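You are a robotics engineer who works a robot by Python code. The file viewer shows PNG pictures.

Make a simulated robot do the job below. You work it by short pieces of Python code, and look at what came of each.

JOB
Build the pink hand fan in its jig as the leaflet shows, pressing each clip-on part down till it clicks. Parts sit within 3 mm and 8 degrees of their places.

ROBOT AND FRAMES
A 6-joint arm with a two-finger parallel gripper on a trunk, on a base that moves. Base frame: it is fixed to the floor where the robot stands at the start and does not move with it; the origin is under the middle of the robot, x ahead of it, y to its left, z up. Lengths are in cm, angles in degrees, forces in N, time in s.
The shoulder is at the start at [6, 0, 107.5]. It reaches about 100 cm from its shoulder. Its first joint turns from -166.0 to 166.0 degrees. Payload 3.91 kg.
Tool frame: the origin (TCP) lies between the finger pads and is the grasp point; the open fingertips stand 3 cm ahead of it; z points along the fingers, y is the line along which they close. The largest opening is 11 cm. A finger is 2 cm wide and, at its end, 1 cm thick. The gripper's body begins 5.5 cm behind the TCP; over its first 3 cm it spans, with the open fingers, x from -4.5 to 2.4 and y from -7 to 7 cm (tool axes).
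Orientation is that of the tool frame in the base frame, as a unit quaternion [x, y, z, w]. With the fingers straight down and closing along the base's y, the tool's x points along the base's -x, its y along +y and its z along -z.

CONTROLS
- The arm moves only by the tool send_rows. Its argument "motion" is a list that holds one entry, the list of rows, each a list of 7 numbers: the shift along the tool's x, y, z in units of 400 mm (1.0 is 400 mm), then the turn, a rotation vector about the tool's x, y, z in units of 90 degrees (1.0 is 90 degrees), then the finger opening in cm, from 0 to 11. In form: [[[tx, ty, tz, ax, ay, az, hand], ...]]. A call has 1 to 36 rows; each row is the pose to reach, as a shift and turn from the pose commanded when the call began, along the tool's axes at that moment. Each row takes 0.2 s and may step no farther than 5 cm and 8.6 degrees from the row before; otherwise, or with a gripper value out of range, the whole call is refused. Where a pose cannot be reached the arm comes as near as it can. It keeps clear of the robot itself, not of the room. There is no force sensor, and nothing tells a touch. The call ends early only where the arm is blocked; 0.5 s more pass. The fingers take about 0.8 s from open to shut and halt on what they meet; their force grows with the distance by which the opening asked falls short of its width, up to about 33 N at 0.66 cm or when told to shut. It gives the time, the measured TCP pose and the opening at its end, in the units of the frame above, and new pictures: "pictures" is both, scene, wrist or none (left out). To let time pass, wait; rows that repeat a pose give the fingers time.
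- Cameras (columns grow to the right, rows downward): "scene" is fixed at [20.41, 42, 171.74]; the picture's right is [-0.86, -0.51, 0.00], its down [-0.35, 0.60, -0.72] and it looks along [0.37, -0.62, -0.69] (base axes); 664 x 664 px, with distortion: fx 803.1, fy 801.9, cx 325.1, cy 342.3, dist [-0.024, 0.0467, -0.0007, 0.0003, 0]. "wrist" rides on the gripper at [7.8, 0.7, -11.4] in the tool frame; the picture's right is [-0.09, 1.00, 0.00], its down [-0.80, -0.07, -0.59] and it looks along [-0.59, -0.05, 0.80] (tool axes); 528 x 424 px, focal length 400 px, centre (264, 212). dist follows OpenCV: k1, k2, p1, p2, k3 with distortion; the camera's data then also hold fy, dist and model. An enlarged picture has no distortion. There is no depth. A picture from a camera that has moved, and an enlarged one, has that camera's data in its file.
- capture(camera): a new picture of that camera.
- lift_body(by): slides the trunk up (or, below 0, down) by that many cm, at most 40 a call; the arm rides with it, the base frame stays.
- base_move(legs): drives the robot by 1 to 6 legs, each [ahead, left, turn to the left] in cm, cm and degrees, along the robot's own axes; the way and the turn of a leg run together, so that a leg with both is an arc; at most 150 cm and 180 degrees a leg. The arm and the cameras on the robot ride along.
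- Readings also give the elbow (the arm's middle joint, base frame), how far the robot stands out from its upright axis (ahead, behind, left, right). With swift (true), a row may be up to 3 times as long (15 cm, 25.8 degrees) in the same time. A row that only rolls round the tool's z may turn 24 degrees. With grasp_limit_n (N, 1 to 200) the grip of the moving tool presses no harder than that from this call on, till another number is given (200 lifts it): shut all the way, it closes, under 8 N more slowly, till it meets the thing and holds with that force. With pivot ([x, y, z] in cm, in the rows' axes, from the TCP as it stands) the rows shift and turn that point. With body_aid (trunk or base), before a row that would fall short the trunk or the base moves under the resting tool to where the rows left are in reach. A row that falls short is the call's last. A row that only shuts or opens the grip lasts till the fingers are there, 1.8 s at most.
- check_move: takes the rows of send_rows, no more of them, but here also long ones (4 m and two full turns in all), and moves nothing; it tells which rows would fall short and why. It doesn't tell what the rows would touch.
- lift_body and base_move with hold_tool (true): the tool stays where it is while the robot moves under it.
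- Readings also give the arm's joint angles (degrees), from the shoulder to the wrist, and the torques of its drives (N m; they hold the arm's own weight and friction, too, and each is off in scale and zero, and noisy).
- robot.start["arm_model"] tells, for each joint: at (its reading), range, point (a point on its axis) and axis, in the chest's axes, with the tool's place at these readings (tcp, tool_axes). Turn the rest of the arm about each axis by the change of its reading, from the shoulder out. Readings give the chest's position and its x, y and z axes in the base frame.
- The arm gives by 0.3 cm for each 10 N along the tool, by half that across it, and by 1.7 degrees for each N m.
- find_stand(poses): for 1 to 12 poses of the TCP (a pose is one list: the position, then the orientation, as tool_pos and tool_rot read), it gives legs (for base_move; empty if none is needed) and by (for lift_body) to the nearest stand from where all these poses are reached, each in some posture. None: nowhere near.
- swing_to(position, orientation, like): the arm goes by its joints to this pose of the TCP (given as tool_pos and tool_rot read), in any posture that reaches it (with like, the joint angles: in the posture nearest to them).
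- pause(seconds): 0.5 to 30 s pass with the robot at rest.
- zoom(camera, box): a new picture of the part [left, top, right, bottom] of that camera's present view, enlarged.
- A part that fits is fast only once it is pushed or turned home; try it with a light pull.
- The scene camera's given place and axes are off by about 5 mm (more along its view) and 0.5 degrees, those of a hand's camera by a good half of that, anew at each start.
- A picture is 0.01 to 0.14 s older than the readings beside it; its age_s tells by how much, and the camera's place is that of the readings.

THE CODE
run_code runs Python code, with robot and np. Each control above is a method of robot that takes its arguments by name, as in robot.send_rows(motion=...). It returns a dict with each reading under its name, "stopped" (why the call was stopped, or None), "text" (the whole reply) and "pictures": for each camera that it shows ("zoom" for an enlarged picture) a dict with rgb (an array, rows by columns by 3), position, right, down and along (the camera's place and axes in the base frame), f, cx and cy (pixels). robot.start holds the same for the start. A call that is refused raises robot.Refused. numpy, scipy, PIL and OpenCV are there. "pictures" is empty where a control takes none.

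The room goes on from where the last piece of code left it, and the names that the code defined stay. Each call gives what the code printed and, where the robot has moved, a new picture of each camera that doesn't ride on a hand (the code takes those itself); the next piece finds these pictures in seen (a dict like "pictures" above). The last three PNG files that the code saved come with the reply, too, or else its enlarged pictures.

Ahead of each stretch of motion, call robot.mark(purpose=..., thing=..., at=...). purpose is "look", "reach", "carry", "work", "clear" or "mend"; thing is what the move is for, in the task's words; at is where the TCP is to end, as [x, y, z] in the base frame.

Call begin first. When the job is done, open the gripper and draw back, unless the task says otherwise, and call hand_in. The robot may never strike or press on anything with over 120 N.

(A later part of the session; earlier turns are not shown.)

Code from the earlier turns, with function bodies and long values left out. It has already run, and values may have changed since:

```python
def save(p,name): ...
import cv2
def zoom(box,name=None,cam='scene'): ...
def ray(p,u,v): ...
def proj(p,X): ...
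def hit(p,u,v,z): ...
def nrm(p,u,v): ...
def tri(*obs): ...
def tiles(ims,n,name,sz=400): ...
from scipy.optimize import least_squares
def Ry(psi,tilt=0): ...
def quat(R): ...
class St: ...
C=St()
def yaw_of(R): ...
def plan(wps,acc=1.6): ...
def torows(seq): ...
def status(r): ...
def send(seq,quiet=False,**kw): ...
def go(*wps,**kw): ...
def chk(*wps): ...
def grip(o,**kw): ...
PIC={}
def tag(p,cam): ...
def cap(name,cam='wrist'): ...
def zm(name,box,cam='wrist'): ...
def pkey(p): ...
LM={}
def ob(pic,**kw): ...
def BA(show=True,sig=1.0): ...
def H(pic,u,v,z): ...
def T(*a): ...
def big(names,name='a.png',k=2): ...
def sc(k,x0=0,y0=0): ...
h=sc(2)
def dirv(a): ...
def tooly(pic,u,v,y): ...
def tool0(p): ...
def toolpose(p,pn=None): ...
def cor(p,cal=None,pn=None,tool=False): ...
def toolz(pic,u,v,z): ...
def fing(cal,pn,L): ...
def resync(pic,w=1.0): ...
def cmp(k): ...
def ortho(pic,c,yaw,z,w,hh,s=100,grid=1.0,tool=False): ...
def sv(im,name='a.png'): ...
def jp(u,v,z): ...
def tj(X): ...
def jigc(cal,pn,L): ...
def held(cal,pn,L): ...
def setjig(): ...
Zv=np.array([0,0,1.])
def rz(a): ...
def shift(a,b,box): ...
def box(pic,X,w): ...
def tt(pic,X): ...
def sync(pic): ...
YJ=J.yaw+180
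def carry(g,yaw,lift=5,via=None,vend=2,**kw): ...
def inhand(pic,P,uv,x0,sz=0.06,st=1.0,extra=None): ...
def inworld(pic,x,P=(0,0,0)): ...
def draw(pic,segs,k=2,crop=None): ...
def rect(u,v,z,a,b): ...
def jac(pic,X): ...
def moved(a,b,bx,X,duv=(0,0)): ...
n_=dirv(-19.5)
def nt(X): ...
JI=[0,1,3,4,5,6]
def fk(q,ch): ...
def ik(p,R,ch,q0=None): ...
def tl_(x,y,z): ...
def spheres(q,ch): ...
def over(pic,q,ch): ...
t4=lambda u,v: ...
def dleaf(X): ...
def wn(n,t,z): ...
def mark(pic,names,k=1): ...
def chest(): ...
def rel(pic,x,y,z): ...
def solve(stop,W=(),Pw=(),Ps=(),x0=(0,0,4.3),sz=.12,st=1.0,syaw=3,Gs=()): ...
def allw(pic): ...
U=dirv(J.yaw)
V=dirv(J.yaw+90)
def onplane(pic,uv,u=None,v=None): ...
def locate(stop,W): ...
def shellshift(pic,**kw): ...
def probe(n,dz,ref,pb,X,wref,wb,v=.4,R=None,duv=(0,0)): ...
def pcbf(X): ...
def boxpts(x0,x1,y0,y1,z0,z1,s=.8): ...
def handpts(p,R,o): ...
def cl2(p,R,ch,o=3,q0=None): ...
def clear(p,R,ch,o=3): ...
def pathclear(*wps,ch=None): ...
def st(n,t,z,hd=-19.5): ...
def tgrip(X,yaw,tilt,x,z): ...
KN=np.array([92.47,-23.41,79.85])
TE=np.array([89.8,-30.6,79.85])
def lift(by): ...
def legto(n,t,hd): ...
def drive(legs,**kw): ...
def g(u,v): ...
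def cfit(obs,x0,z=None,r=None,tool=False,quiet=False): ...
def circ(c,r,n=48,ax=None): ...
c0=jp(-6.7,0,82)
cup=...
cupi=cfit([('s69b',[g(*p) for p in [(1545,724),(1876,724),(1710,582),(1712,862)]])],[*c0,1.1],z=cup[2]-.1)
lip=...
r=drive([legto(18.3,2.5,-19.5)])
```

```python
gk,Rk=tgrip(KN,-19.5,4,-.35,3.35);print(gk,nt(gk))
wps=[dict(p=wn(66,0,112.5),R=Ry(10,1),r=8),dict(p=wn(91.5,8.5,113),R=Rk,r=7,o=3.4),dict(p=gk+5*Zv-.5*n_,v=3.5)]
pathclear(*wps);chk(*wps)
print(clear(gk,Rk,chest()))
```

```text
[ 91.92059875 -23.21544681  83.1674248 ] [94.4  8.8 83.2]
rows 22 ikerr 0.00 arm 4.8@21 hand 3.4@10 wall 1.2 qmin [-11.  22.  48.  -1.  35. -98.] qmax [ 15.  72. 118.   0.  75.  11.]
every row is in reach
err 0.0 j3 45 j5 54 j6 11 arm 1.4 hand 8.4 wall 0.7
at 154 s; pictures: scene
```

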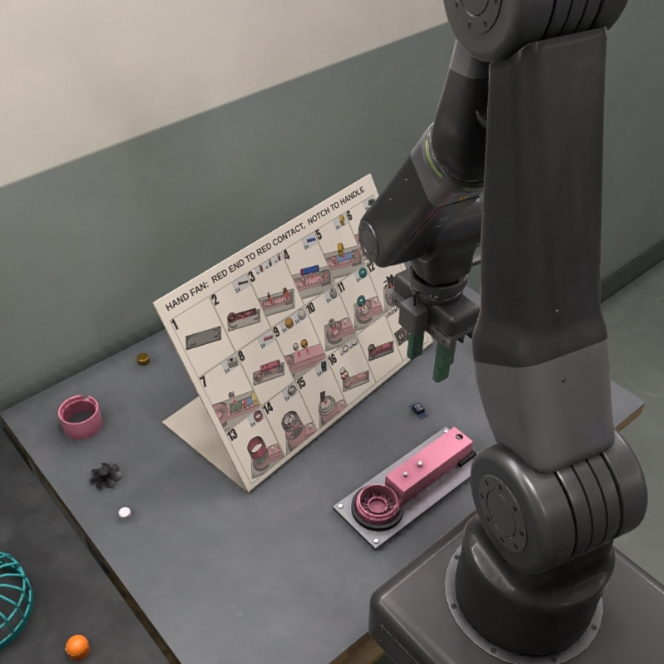

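```python
robot.mark(purpose='reach',thing='gold knob',at=[float(x) for x in gk])
PIC['S70']=tag(seen['scene'],'scene')
wps=[dict(p=wn(66,0,112.5),R=Ry(10,1),r=8),dict(p=wn(91.5,8.5,113),R=Rk,r=7,o=3.4),dict(p=gk+4*Zv-.5*n_,v=3.5)]
go(*wps)
cap('w71');zm('w71a',box('w71',LM.get('kn',KN+.6*Zv),110))
zm('s71',[40,170,300,430],'scene')
big(['w71','w71a','s71'],'a.png',1)
```

```text
t 159.3 pos [91.67, -23.12, 87.35] err [ 0.22 -0.07  0.18] yaw -19.82 roterr [ 0.19 -0.22 -0.32] open 3.41 stop None 
  j [-10.6, 72.5, 0.0, 47.5, -0.7, 55.8, 11.3] tq [0.96, -21.32, 0.3, -5.24, -0.58, 0.02, -0.15] trunk [18.19, -3.61, 112.43]
at 159 s; pictures: scene, a.png
```

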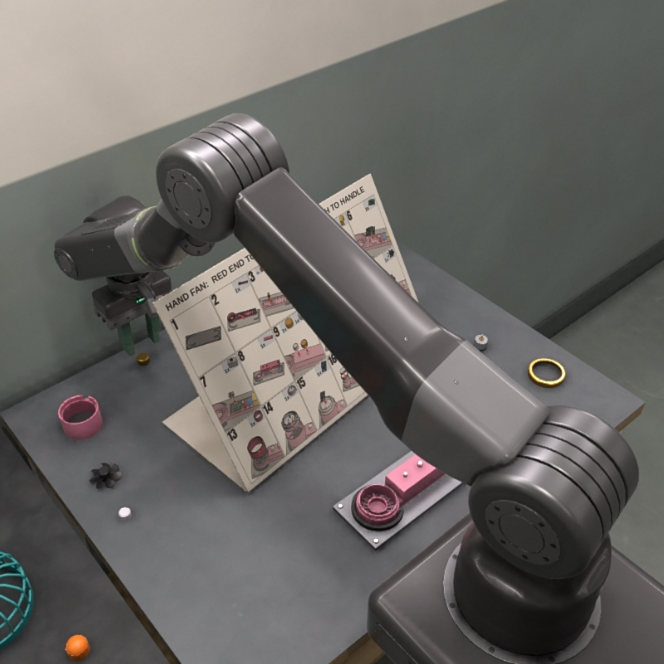

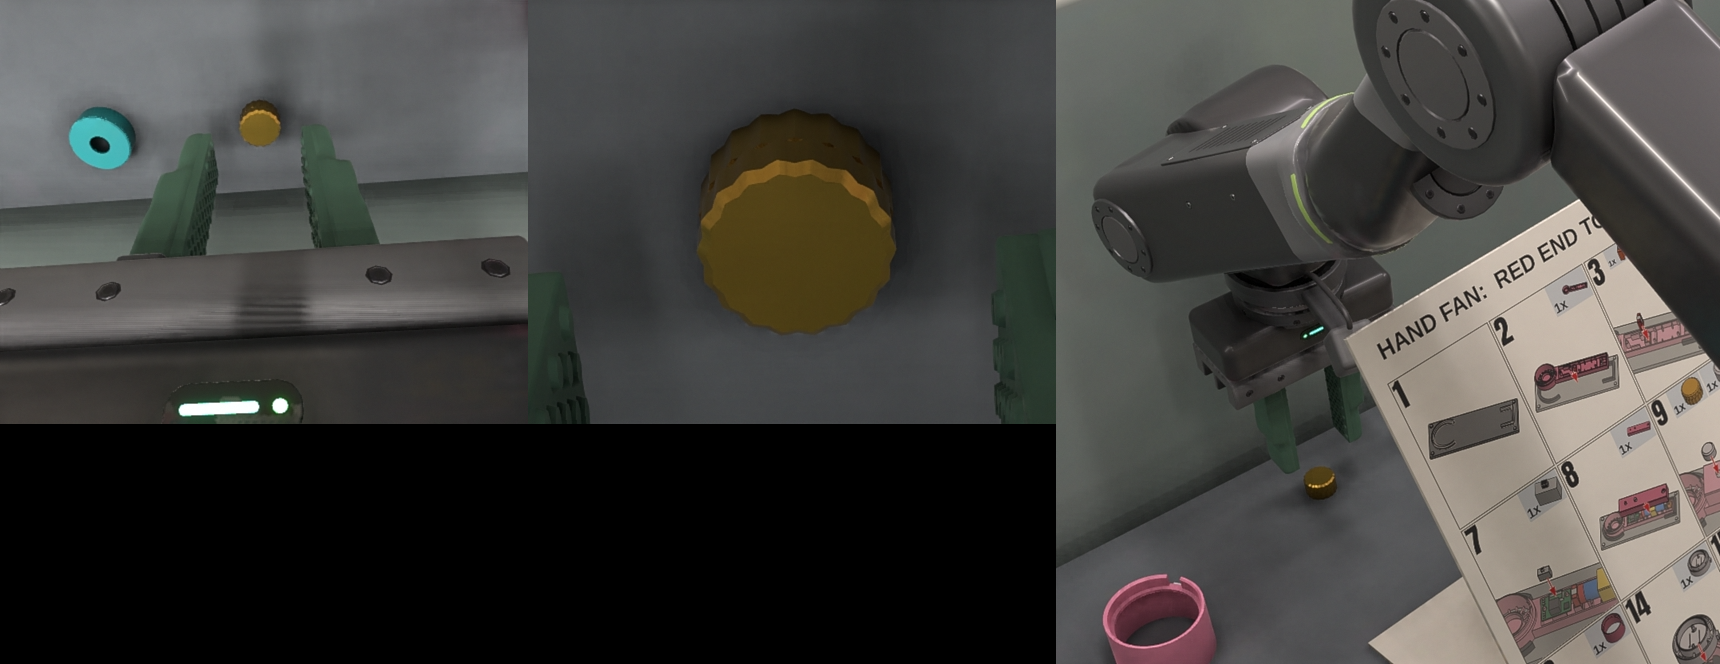

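```python
q=np.array(C.last['joint angles'])[JI];S=spheres(q,chest());c=cor('s71');im=cv2.resize(PIC['s71']['rgb'],None,fx=2,fy=2,interpolation=cv2.INTER_CUBIC);m=np.zeros(im.shape[:2],np.uint8)
for s in S[S[:,4]<5]:
    uv=proj(c,s[:3])[0];rr=np.linalg.norm(proj(c,s[:3]+s[3]*np.array(c['right']))[0]-uv);cv2.circle(m,(int(uv[0]*2),int(uv[1]*2)),int(rr*2),255,-1)
cv2.drawContours(im,cv2.findContours(m,cv2.RETR_LIST,cv2.CHAIN_APPROX_NONE)[0],-1,(0,255,0),1)
qg,_=ik(gk,Rk,chest());Sg=spheres(qg,chest());d=dleaf(Sg[:,:3])-Sg[:,3];i=d.argmin();print(i,Sg[i],nt(Sg[i,:3]),np.round(d[i-6:i+7],1))
uv=proj(c,S[i,:3])[0];cv2.drawMarker(im,(int(uv[0]*2),int(uv[1]*2)),(255,0,0),cv2.MARKER_CROSS,15,2)
sv(im,'a.png')
zm('w71t',box('w71',TE+Zv,130));big(['w71a','w71t'],'b.png',1)
```

```text
46 [ 80.55069789 -14.6014475  110.53063714   4.           3.        ] [ 80.8  13.1 110.5] [7.  7.3 5.6 4.  2.6 1.5 1.4 1.9 2.9 4.2 5.7 7.3 9. ]
at 159 s; pictures: a.png, b.png
```

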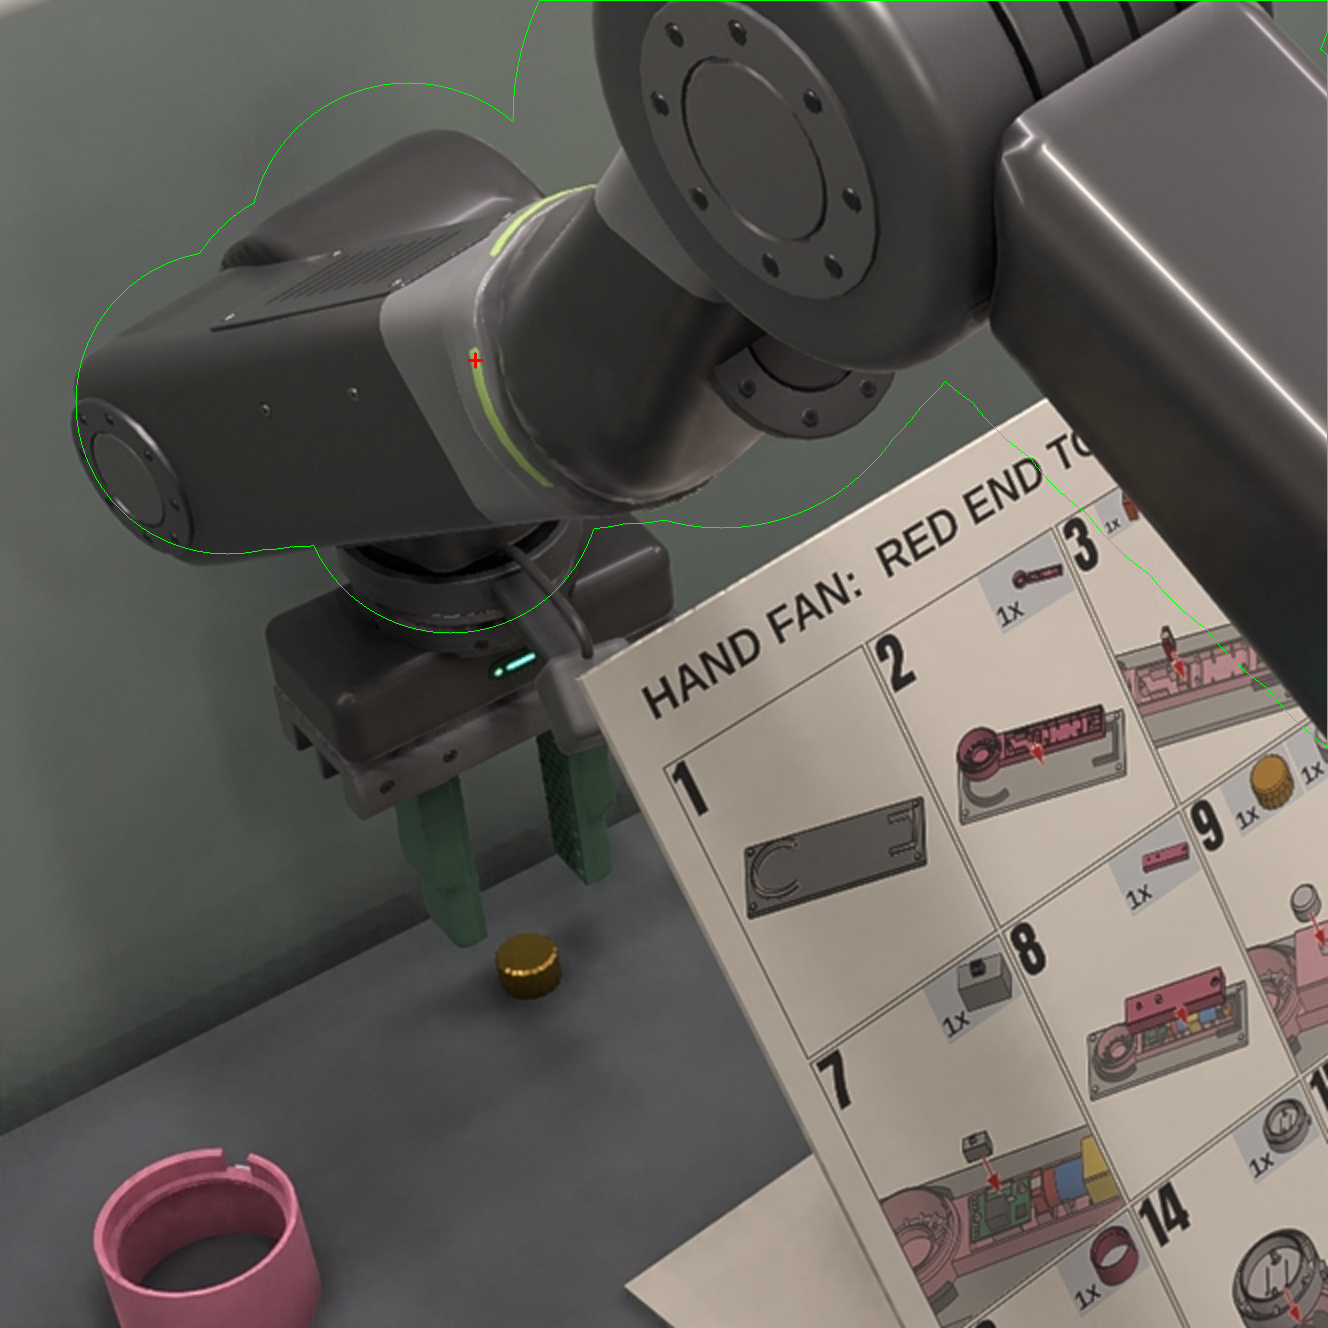

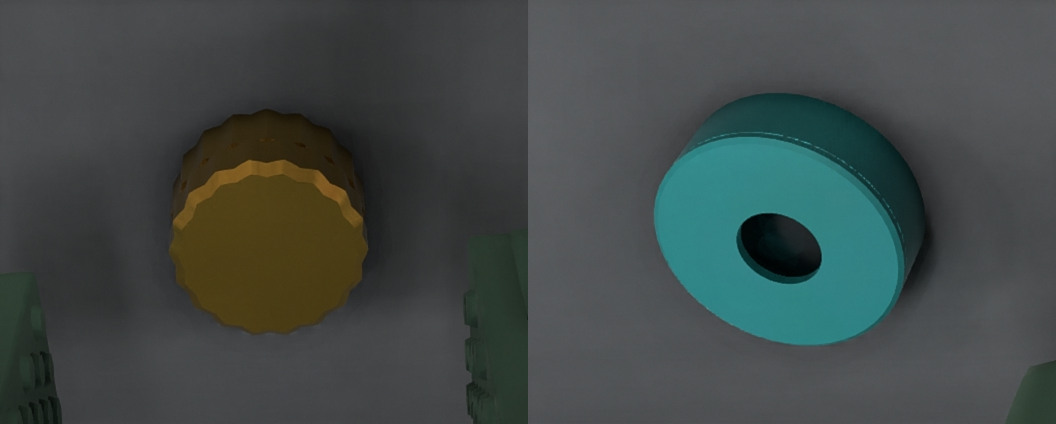

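```python
print(T('w71a',(269,254),'z_knob',(327,308)),T('w71a',(269,254),'w18k',(271,131)))
k=cfit([('w71a',[(174,251),(364,249),(268,174),(270,333)])],[92.4,-23.4,80.94,.9],z=80.94)
print('bottom', [ (z,np.round(np.linalg.norm(H('w71a',267,109,z)[:2]-k[:2]),2)) for z in (79.7,79.8,79.9,80)], 'side',cfit([('w71a',[(169,250),(368,247),(254,160),(286,161)])],[*k[:2],80.85,.95],z=80.85))
print(T('w71t',(779-528,248),'w18t',(282,215)))
print(toolpose('w71')[0],tt('w71',k[:3]))
```

```text
(array([ 92.65, -23.54,  80.78]), [0.06, 0.06]) (array([ 92.48, -23.35,  81.18]), [0.07, 0.07])
circle [ 92.65  -23.479  80.94    0.925] [-16.05  46.52  80.94] res [0.03, 0.03, -0.03, -0.03]
circle [ 92.648 -23.484  80.85    1.002] [-16.04  46.52  80.85] res [-0.0, 0.0, 0.0, -0.0]
bottom [(79.7, np.float64(0.98)), (79.8, np.float64(1.03)), (79.9, np.float64(1.07)), (80, np.float64(1.13))] side [ 92.64821071 -23.48432602  80.85000001   1.00213254]
(array([ 89.88, -30.6 ,  81.43]), [0.05, 0.05])
[ 91.56348858 -23.11023454  87.29114179] [-6.880e-01 -4.000e-03  6.417e+00]
at 159 s; pictures: none, as the robot has not moved
```

```python
tp,tR=toolpose('w71');d=tR@(np.array([-.688,0,6.417])-np.array([-.4,0,2.25]));print(d)
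gk=C.p+d
go(dict(p=gk+1.6*Zv,r=1,v=1.6),dict(p=gk,v=.9))
grip(1.1)
cap('w72');zm('w72a',box('w72',KN+.6*Zv,130))
zm('s72',[40,170,300,430],'scene');zm('s72a',box('S68',KN+.8*Zv,50),'scene')
big(['w72a','s72','s72a'],'a.png',1)
```

```text
[ 0.55736443 -0.18288342 -4.13554489]
t 160.7 pos [92.1, -23.31, 83.16] err [ 0.09 -0.08  0.13] yaw -19.82 roterr [ 0.19 -0.22 -0.32] open 3.41 stop None 
  j [-10.6, 76.9, 0.0, 45.2, -0.7, 53.6, 11.2] tq [0.08, -21.53, 0.3, -4.8, -0.67, -0.03, 0.07] trunk [18.2, -3.6, 112.43]
t 161.4 pos [92.04, -23.37, 83.03] err [ 0.03 -0.14 -0.  ] yaw -19.82 roterr [ 0.21 -0.11 -0.32] open 1.89 stop None 
  j [-10.5, 77.0, 0.0, 45.1, -0.7, 53.8, 11.2] tq [0.78, -22.09, 0.68, -4.33, -0.72, -0.05, -0.06] trunk [18.2, -3.61, 112.43]
at 161 s; pictures: scene, a.png
```

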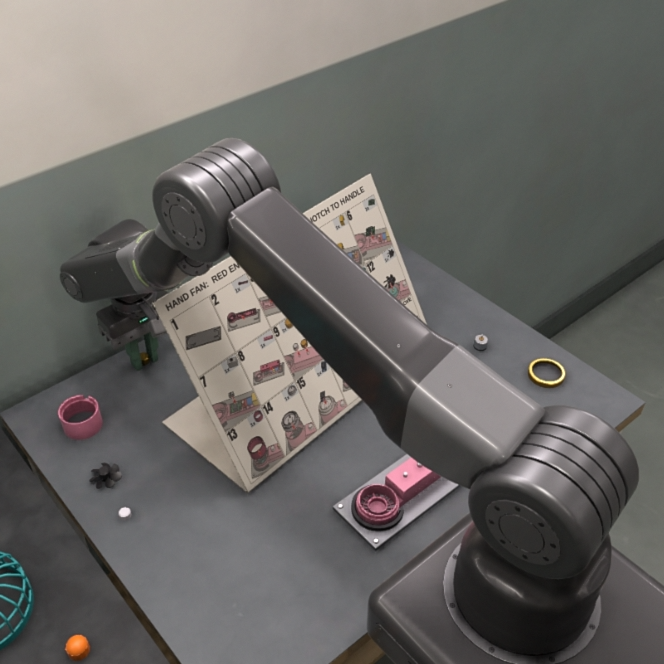

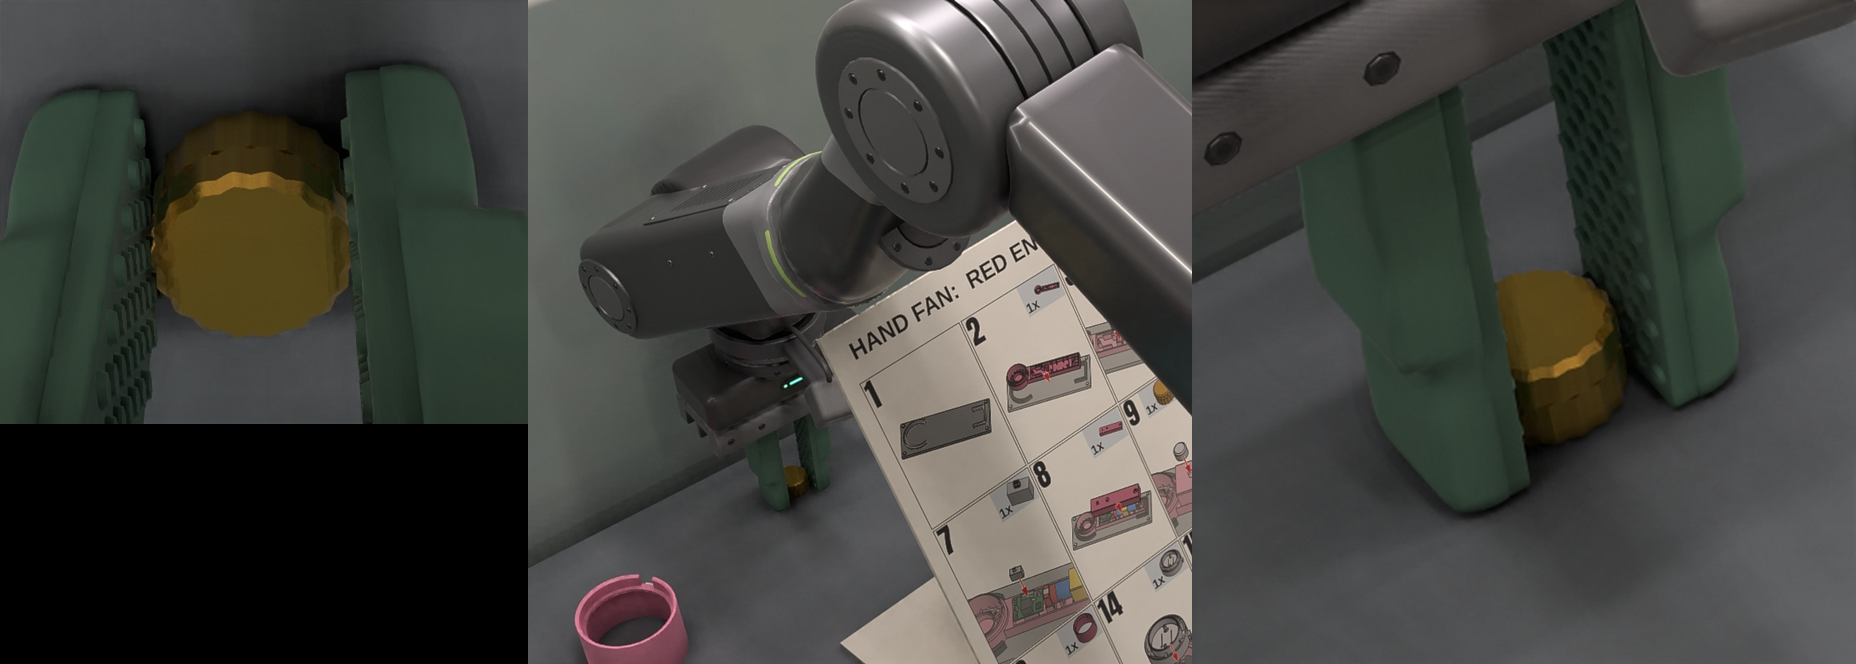

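```python
print([nt(H('w69',*h(*p),79.85)) for p in [(937,2),(890,245),(846,480)]])
zm('s72e',[340,520,484,664],'scene')
big(['s69e','s72e','w70'],'a.png',1)
c=cor('s72e')
for z in (91.4,90,87,83.4):
    print(z,np.round(proj(c,wn(35.4,14.5,z))[0]))
```

```text
[array([ 36.5, -12.5,  79.8]), array([36.6, -5.4, 79.8]), array([36.6,  4.8, 79.8])]
91.4 [128. 369.]
90 [126. 399.]
87 [122. 459.]
83.4 [117. 528.]
at 161 s; pictures: a.png
```

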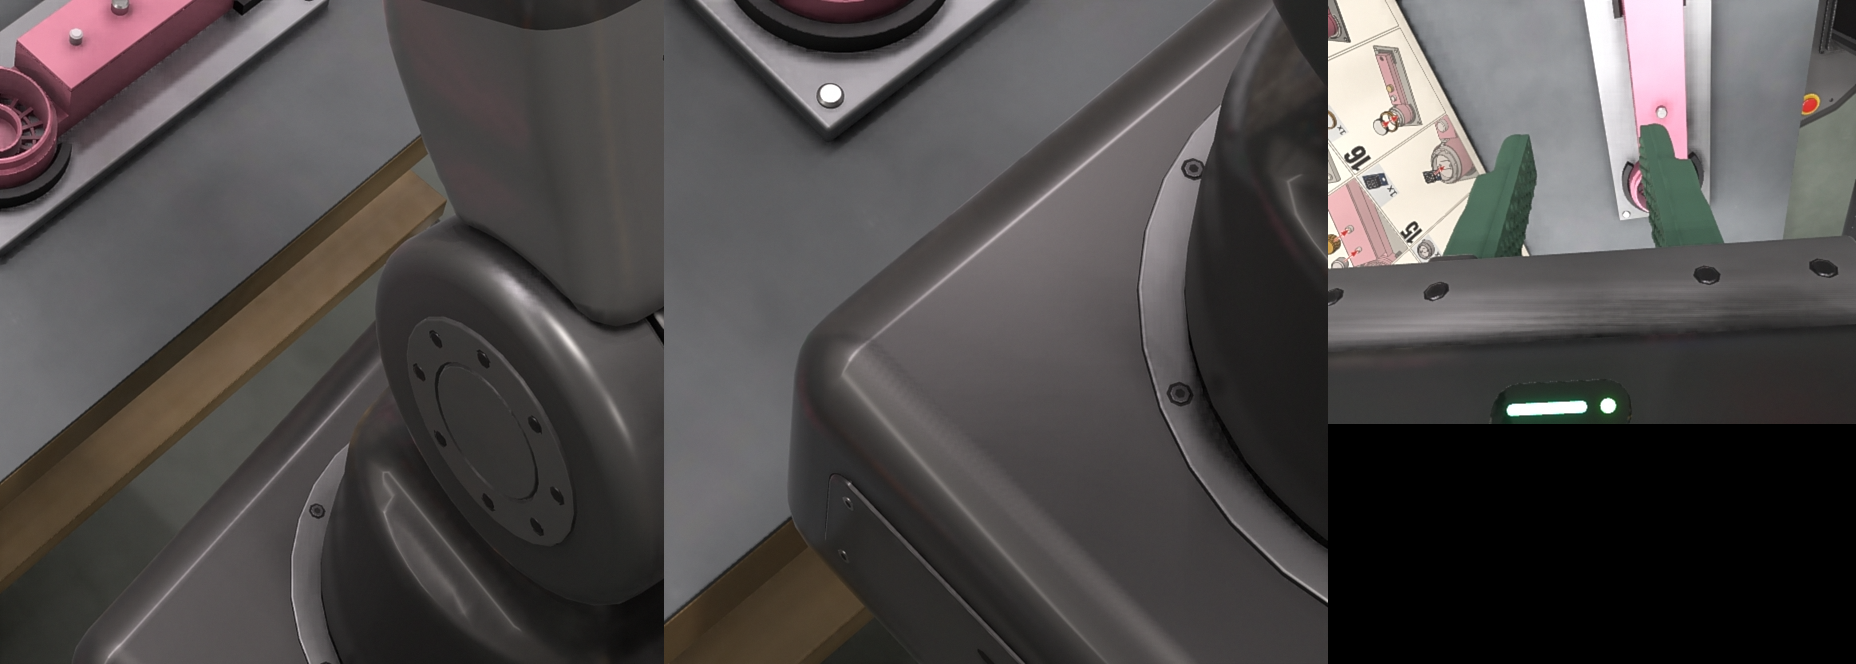

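```python
ch=chest();ax=np.array(ch[:3])+5.96*dirv(ch[3])-.11*dirv(ch[3]+90)
for z in (90.5,91.5,92.5,93.5):
    x=cfit([('s70e',[(227,346),(219,491),(336,623),(514,650),(633,555)])],[ax[0],ax[1],z,8],z=z,quiet=True);print(z,np.round(nt(x[:3])-nt(ax),2),round(x[3],2),'front silhouette n',[nt(H('s72e',*p,z-1.0))[0] for p in [(180,302),(350,170),(560,8)]])
```

```text
90.5 [  1.   -2.4 -21.9] 8.15 front silhouette n [np.float64(36.6), np.float64(36.5), np.float64(36.3)]
91.5 [  0.7  -1.9 -20.9] 8.05 front silhouette n [np.float64(36.2), np.float64(36.1), np.float64(35.9)]
92.5 [  0.5  -1.3 -19.9] 7.95 front silhouette n [np.float64(35.8), np.float64(35.7), np.float64(35.5)]
93.5 [  0.2  -0.7 -18.9] 7.85 front silhouette n [np.float64(35.5), np.float64(35.3), np.float64(35.1)]
at 161 s; pictures: none, as the robot has not moved
```

```python
kh=toolz('w72a',252,262,2.25);print('knob top in tool',kh)
Rj=Ry(YJ,4);HK=1.15
def topose(X,R,xh): return np.array(X,float)-R@np.array(xh,float)
pk=topose([*LM['pM'][:2],84.45+.6+HK],Rj,kh);print(pk,tj(pk))
robot.mark(purpose='carry',thing='gold knob',at=[float(x) for x in pk-1.1*Zv])
wps=[dict(p=C.p+4*Zv-.4*n_,r=2,v=3),dict(p=wn(91.5,8.5,113.3),r=7),dict(p=wn(66,2,113),R=Ry(15,4),r=8),dict(p=pk+9*Zv,R=Rj)]
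pathclear(*wps);chk(*wps)
```

```text
knob top in tool [-0.638 -0.008  2.25 ]
[ 42.8282315  -24.2217215   88.40001448] [ 1.76e+00 -2.00e-02  8.84e+01]
rows 22 ikerr 0.00 arm 1.9@0 hand 3.8@10 wall 0.7 qmin [ -11.   20.   46.   -1.   27. -110.] qmax [ 14.  76. 126.   8.  75.  11.]
every row is in reach
at 161 s; pictures: scene
```

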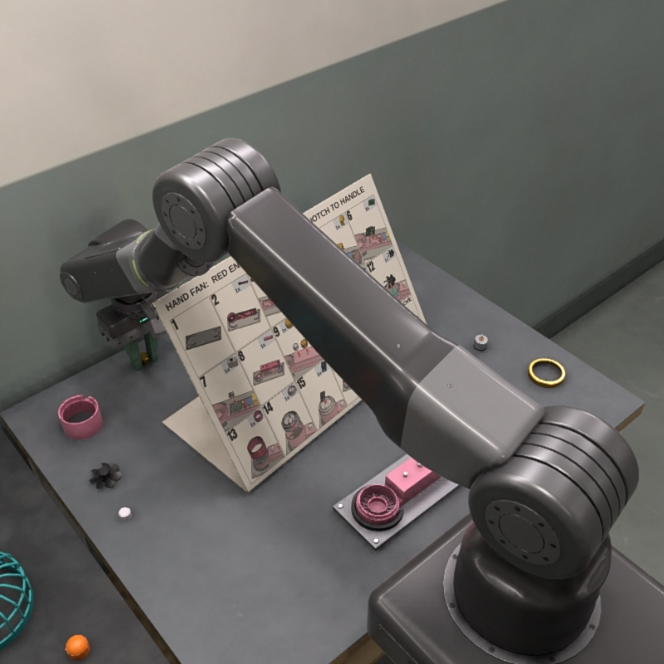

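```python
X,e=T('w72a',(252,262),'s72a',(352,321));print(X,e,tt('w72',X))
for z in (1.9,2.1,2.3): print(z,toolz('w72a',252,262,z),np.linalg.norm(toolz('w72a',151,258,z+.09)-toolz('w72a',352,254,z+.09)))
print(np.linalg.norm(H('w71a',169,250,80.85)-H('w71a',368,247,80.85)),H('w72a',252,262,80.94),H('s72a',352,321,80.94),H('z_knob',327,308,80.94))
```

```text
[ 92.61 -23.67  80.79] [0.09, 0.09] [-0.578 -0.055  2.293]
1.9 [-0.427  0.015  1.9  ] 1.927738571487327
2.1 [-5.47e-01  2.00e-03  2.10e+00] 1.9557466604854525
2.3 [-0.668 -0.011  2.3  ] 1.9848148528263283
2.005317929905385 [ 92.61 -23.61  80.94] [ 92.39 -23.56  80.94] [ 92.46 -23.44  80.94]
at 161 s; pictures: none, as the robot has not moved
```

```python
go(*wps)
lift(-9)
cap('w73');zm('w73a',box('w73',jp(0,0,85),170));zm('s73',box('S68',jp(.3,0,85.2),56),'scene')
big(['w73a','s73'],'a.png',2)
```

```text
t 166.8 pos [42.74, -24.17, 97.35] err [-0.09  0.05 -0.05] yaw 69.86 roterr [-0.04  0.06  0.09] open 1.89 stop None 
  j [13.5, 27.9, 0.0, 125.8, 8.4, 27.5, -110.4] tq [0.74, -8.25, 0.34, -1.65, -0.37, -0.03, -0.03] trunk [18.04, -3.76, 112.38]
t 168.4 pos [42.75, -23.96, 88.47] err [-0.08  0.26  0.06] yaw 69.87 roterr [0.06 0.12 0.09] open 1.89 stop None 
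  j [13.3, 27.7, 0.0, 125.8, 8.4, 27.7, -110.2] tq [0.23, -8.81, 0.03, -1.08, -0.28, -0.12, -0.09] trunk [18.07, -3.74, 103.39]
at 168 s; pictures: scene
```

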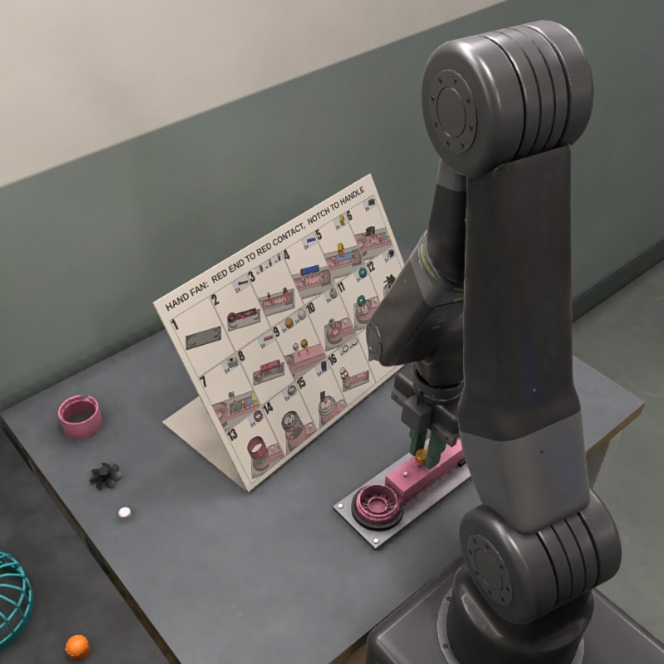

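View /workdir/runs/start0/a.png

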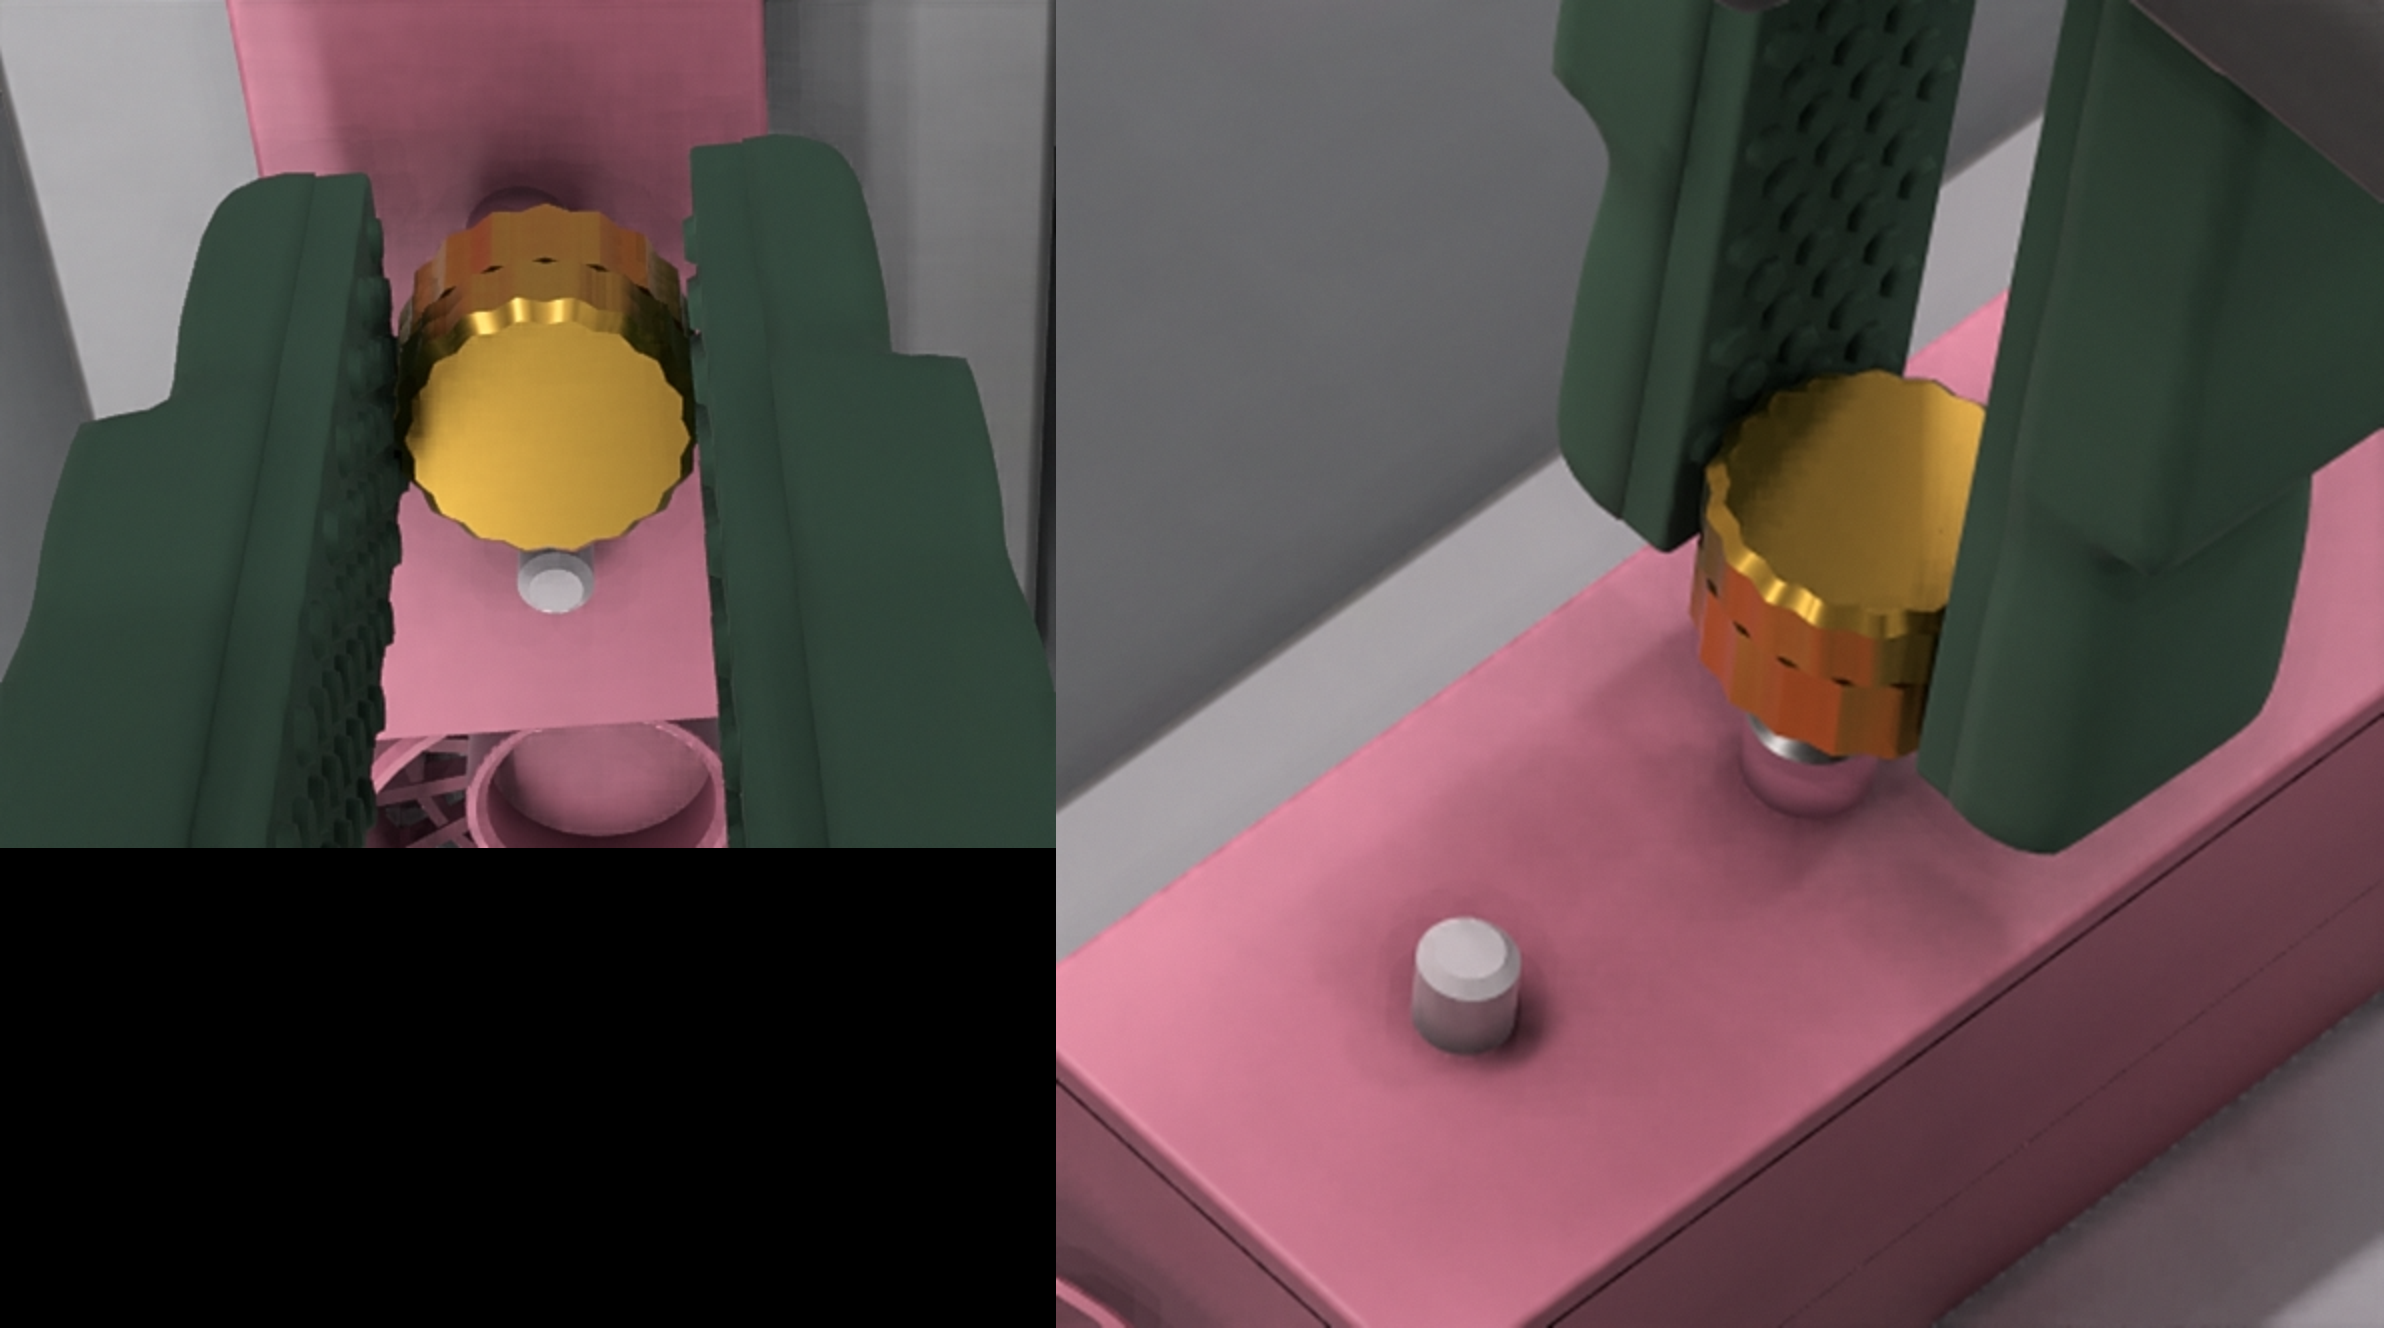

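```python
print('post r',np.linalg.norm(H('w69a',*h(453,254),84.35)-H('w69a',*h(571,254),84.35))/2,'base',tj(H('w69a',*h(512,168),83.83)))
LM['pMb']=H('w69a',*h(512,168),83.83)
locate('w73',[('w73a','pW',h(556,591)),('w73a','pMb',h(520,186))])
shellshift('s73',pW=g(1468,948))
X,e=T('w73a',h(548,435),'s73',g(1884,493));print(tj(X),e,tt('w73',X),'post',tj(LM['pM']))
segs=[(circ(X,.92),(0,255,0)),(circ(X-.09*Zv,1.0),(0,255,0)),(circ(X-HK*Zv,1.0),(0,255,255)),(circ(LM['pM']-.62*Zv,.4),(255,255,0))]
sv(np.hstack([cv2.copyMakeBorder(draw('w73a',segs,k=1),0,240,0,0,0),draw('s73',segs,k=1)]),'a.png')
```

```text
post r 0.3960113634733217 base [ 1.360e+00 -5.000e-02  8.383e+01]
pose corr [-0.03 -0.06 -0.03 -0.01  0.01 -0.  ] res [-0.1, 0.2, 0.1, -0.4]
shell shift [-0.007  0.019] [[0.02, 0.0]]
[ 1.08 -0.22 86.5 ] [0.0, 0.0] [-0.49   0.017  2.011] post [ 9.700e-01 -1.000e-02  8.445e+01]
at 168 s; pictures: a.png
```

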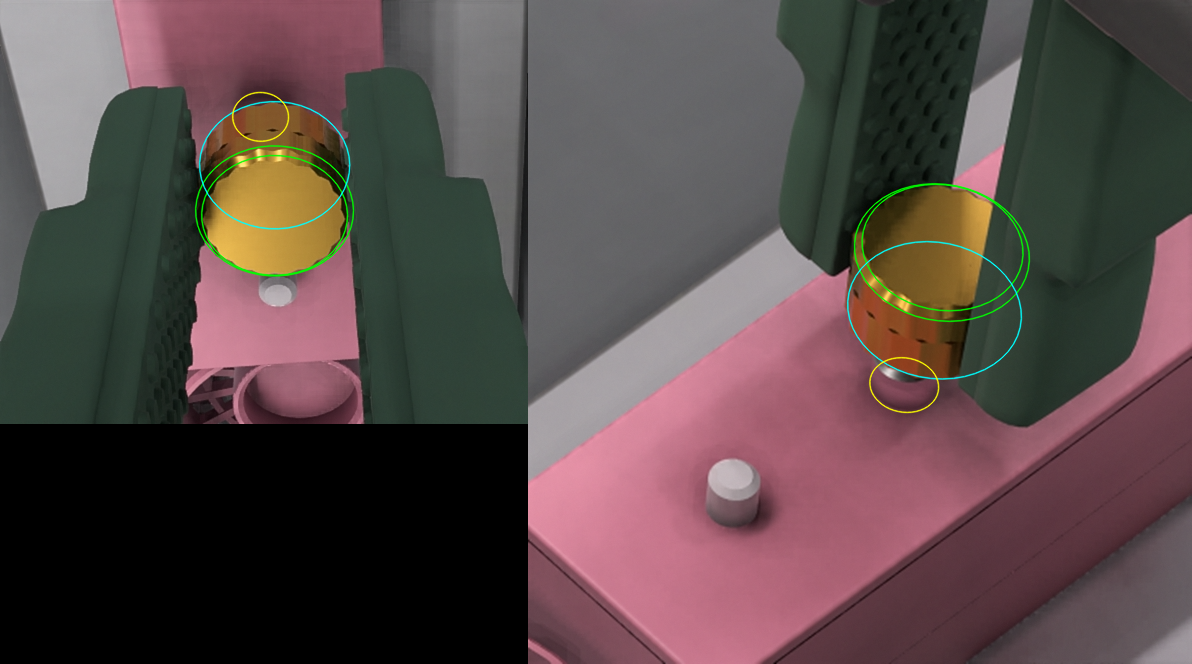

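```python
def toolplane(spic,wpic,uv,y):
    tp,tR=toolpose(wpic);o,d=ray(cor(spic),*uv);o=(o-tp)@tR;d=d@tR;P=o+d*(y-o[1])/d[1];return np.round(P,2),round(float((tR@P+tp)[2]),2)
print(toolpose('w73')[1][:,1]@V)
for y in (-1,1): print(y,toolplane('s73','w73',g(1665,552),y*1.0),toolplane('s73','w73',g(1920,772),y*1.0))
kb=cfit([('s73',[g(*p) for p in [(1700,655),(1732,706),(1782,738),(1840,755),(1896,758)]]),('w73a',[h(*p) for p in [(546,203),(495,212),(598,210),(448,236),(645,230)]])],[*X[:2],85.35,.97])
kt=cfit([('s73',[g(*p) for p in [(1878,371),(1828,378),(1932,380),(1778,398),(1738,436)]]),('w73a',[h(*p) for p in [(405,439),(691,434),(526,547),(577,548),(520,322),(571,320)]])],[*X[:2],86.5,.9])
```

```text
-0.9999975674169714
-1 (array([-1.09, -1.  ,  3.02]), 85.53) (array([ 1.75, -1.  ,  7.  ]), 81.37)
1 (array([-3.69,  1.  , -0.63]), 89.35) (array([-0.98,  1.  ,  3.18]), 85.37)
circle [ 42.872 -23.492  85.394   1.037] [ 1.06 -0.23 85.39] res [-0.01, 0.02, 0.01, -0.01, -0.01, 0.0, -0.0, 0.0, -0.0, 0.01]
circle [ 42.876 -23.497  86.517   0.891] [ 1.06 -0.22 86.52] res [0.0, -0.01, 0.01, -0.01, 0.01, 0.02, 0.01, -0.01, 0.0, -0.01, -0.0]
at 168 s; pictures: none, as the robot has not moved
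```

```python
p0=C.p-.09*U+.23*V;bs=box('S68',jp(.3,0,84.7),56);bw=box('w73',jp(0,0,85),170)
zm('s73r',bs,'scene');zm('w73r',bw)
robot.mark(purpose='work',thing='gold knob',at=[float(x) for x in p0-1.6*Zv])
go(dict(p=p0-.55*Zv,v=.6,r=.2),dict(p=p0-1.35*Zv,v=.4))
zm('s74',bs,'scene');zm('w74',bw);big(['w74','s74'],'a.png',1)
print(shift('w73r','w74',(225,110,320,170)))
```

```text
t 169.5 pos [43.09, -24.14, 86.94] err [ 0.01  0.08 -0.12] yaw 69.87 roterr [0.06 0.12 0.09] open 1.89 stop None 
  j [13.0, 30.7, 0.0, 125.7, 9.1, 24.8, -110.7] tq [0.0, -8.82, 0.74, -0.59, -0.24, -0.1, -0.1] trunk [18.06, -3.74, 103.39]
[ 0.02 -0.01  0.92]
at 169 s; pictures: scene, a.png
```

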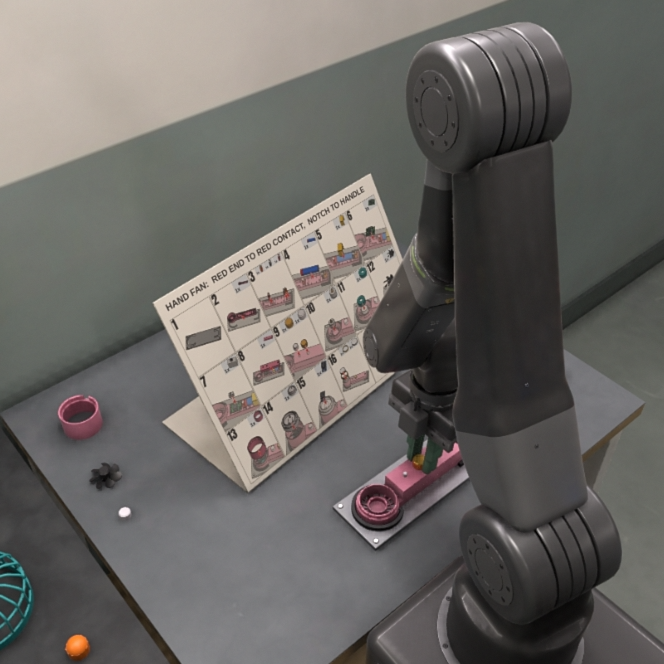

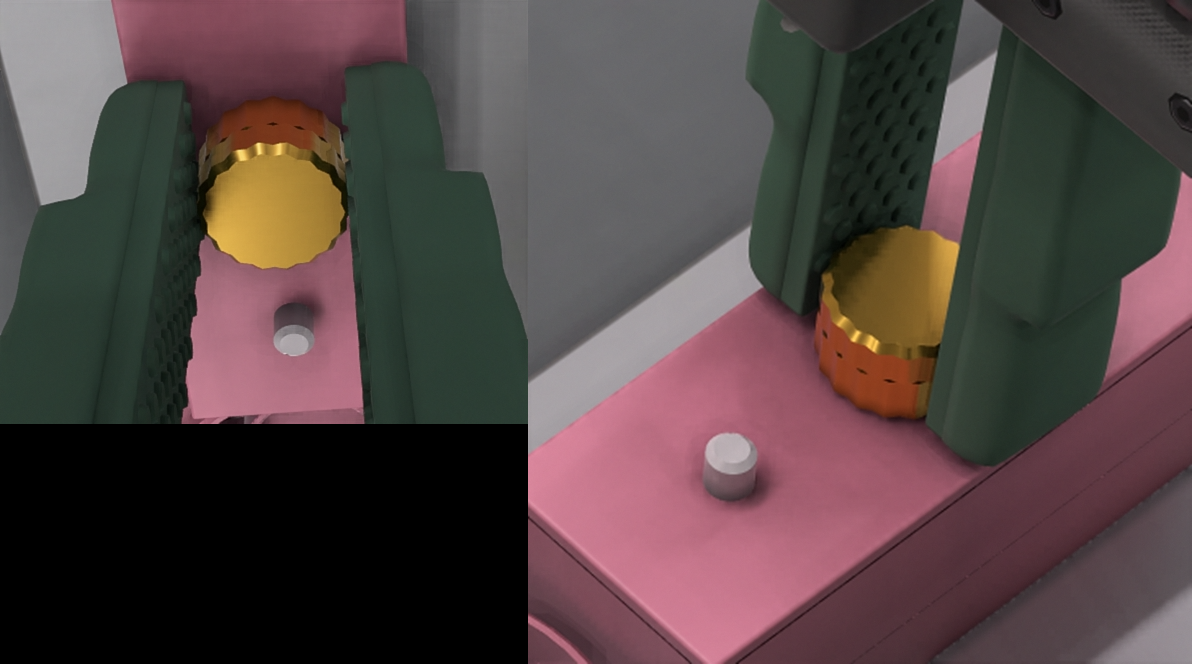

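```python
Xk=np.array(kt[:3]);u,v=proj(cor('s73r'),Xk)[0];pb=(int(u-95),int(v+10),int(u+20),int(v+110));print(pb)
print(moved('s73r','s74',pb,Xk,(-.09,.23)))
locate('w74',[('w74','pW',(293.5,343.5))]);shellshift('s74',pW=(732-528,448))
k2=cfit([('s74',[(p[0]-528,p[1]) for p in [(908,226),(883,230),(935,231),(858,240),(838,259)]])],[*Xk[:2],85.1,.89],r=.891,z=85.1)
X,e=T('w74',(274,212),'s74',(911-528,288));print(tj(X),e)
wb=(225,110,320,170)
probe('75',-2.2,'s74',(pb[0]-10,pb[1]+50,pb[2]-10,pb[3]+50),X,'w73r',wb)
big(['w75','s75'],'a.png',1)
```

```text
(318, 232, 433, 332)
dz -1.32 side 0.03 q 0.86
pose corr [-0.07  0.11  0.05  0.02  0.01  0.01] res [0.3, 0.3]
shell shift [-0.008  0.05 ] [[0.05, -0.01]]
circle [ 44.401 -24.642  85.1     0.891] [ 1.62  1.6  85.1 ] res [-0.01, -0.11, 0.26, -0.02, 0.3]
[9.900e-01 3.000e-02 8.514e+01] [0.01, 0.01]
cmd -2.20 dz -0.08 side 0.01 q 0.99 in hand [0.04 0.01 0.92] z 87.02 tq -2.71 0.94 None
at 170 s; pictures: scene, a.png
```

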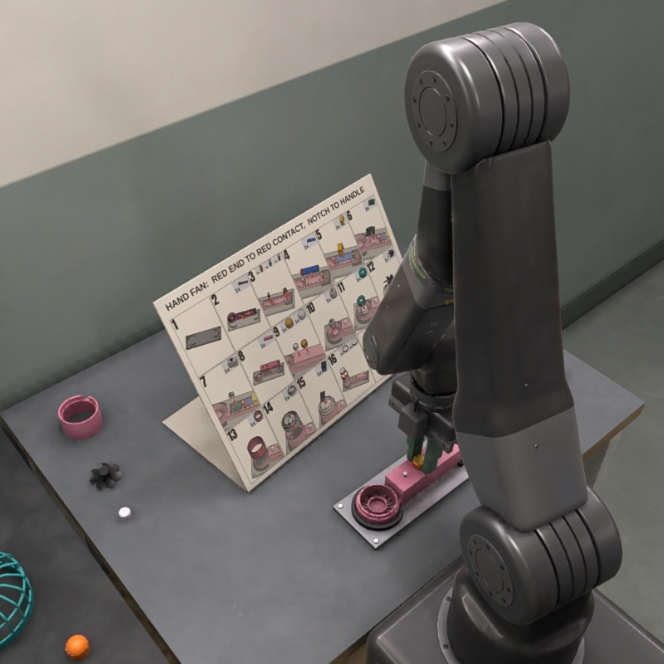

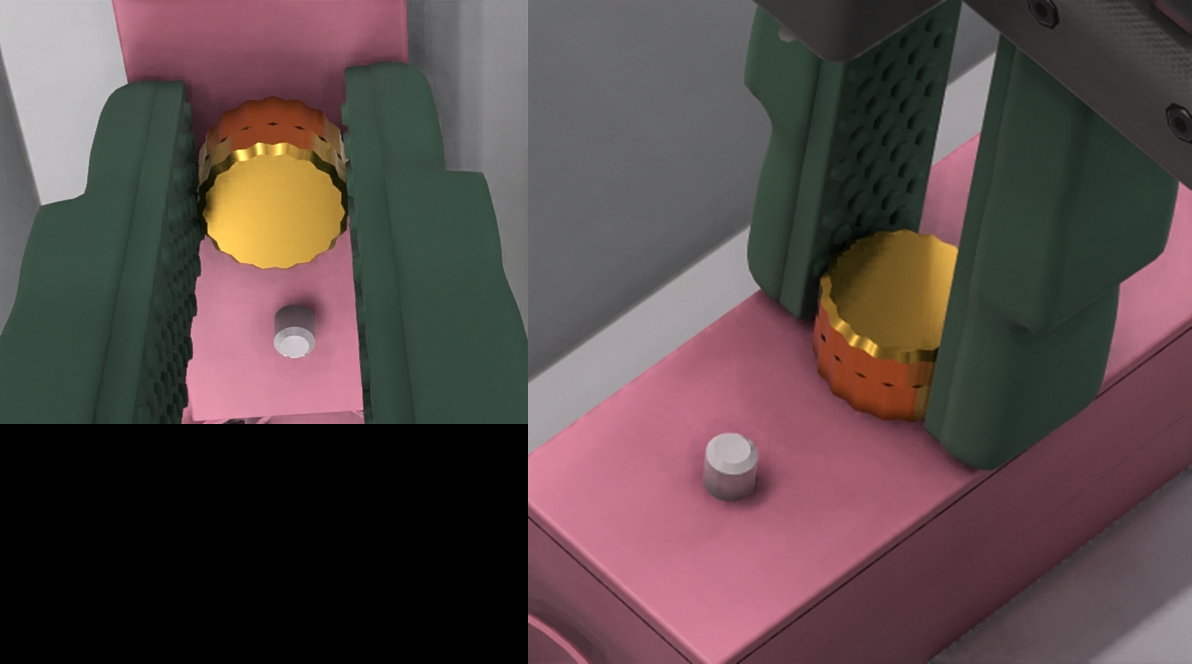

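```python
probe('76',-1.15,'s74',(pb[0]-10,pb[1]+50,pb[2]-10,pb[3]+50),X,'w73r',wb)
print('post',moved('s74','s76',(165,425,240,505),LM['pW']))
big(['w76','s76'],'a.png',1)
```

```text
cmd -1.15 dz 0.18 side 0.01 q 0.99 in hand [-0.03 -0.01  0.92] z 87.13 tq -8.5 -1.25 None
post dz 0.01 side -0.00 q 0.99
at 171 s; pictures: scene, a.png
```

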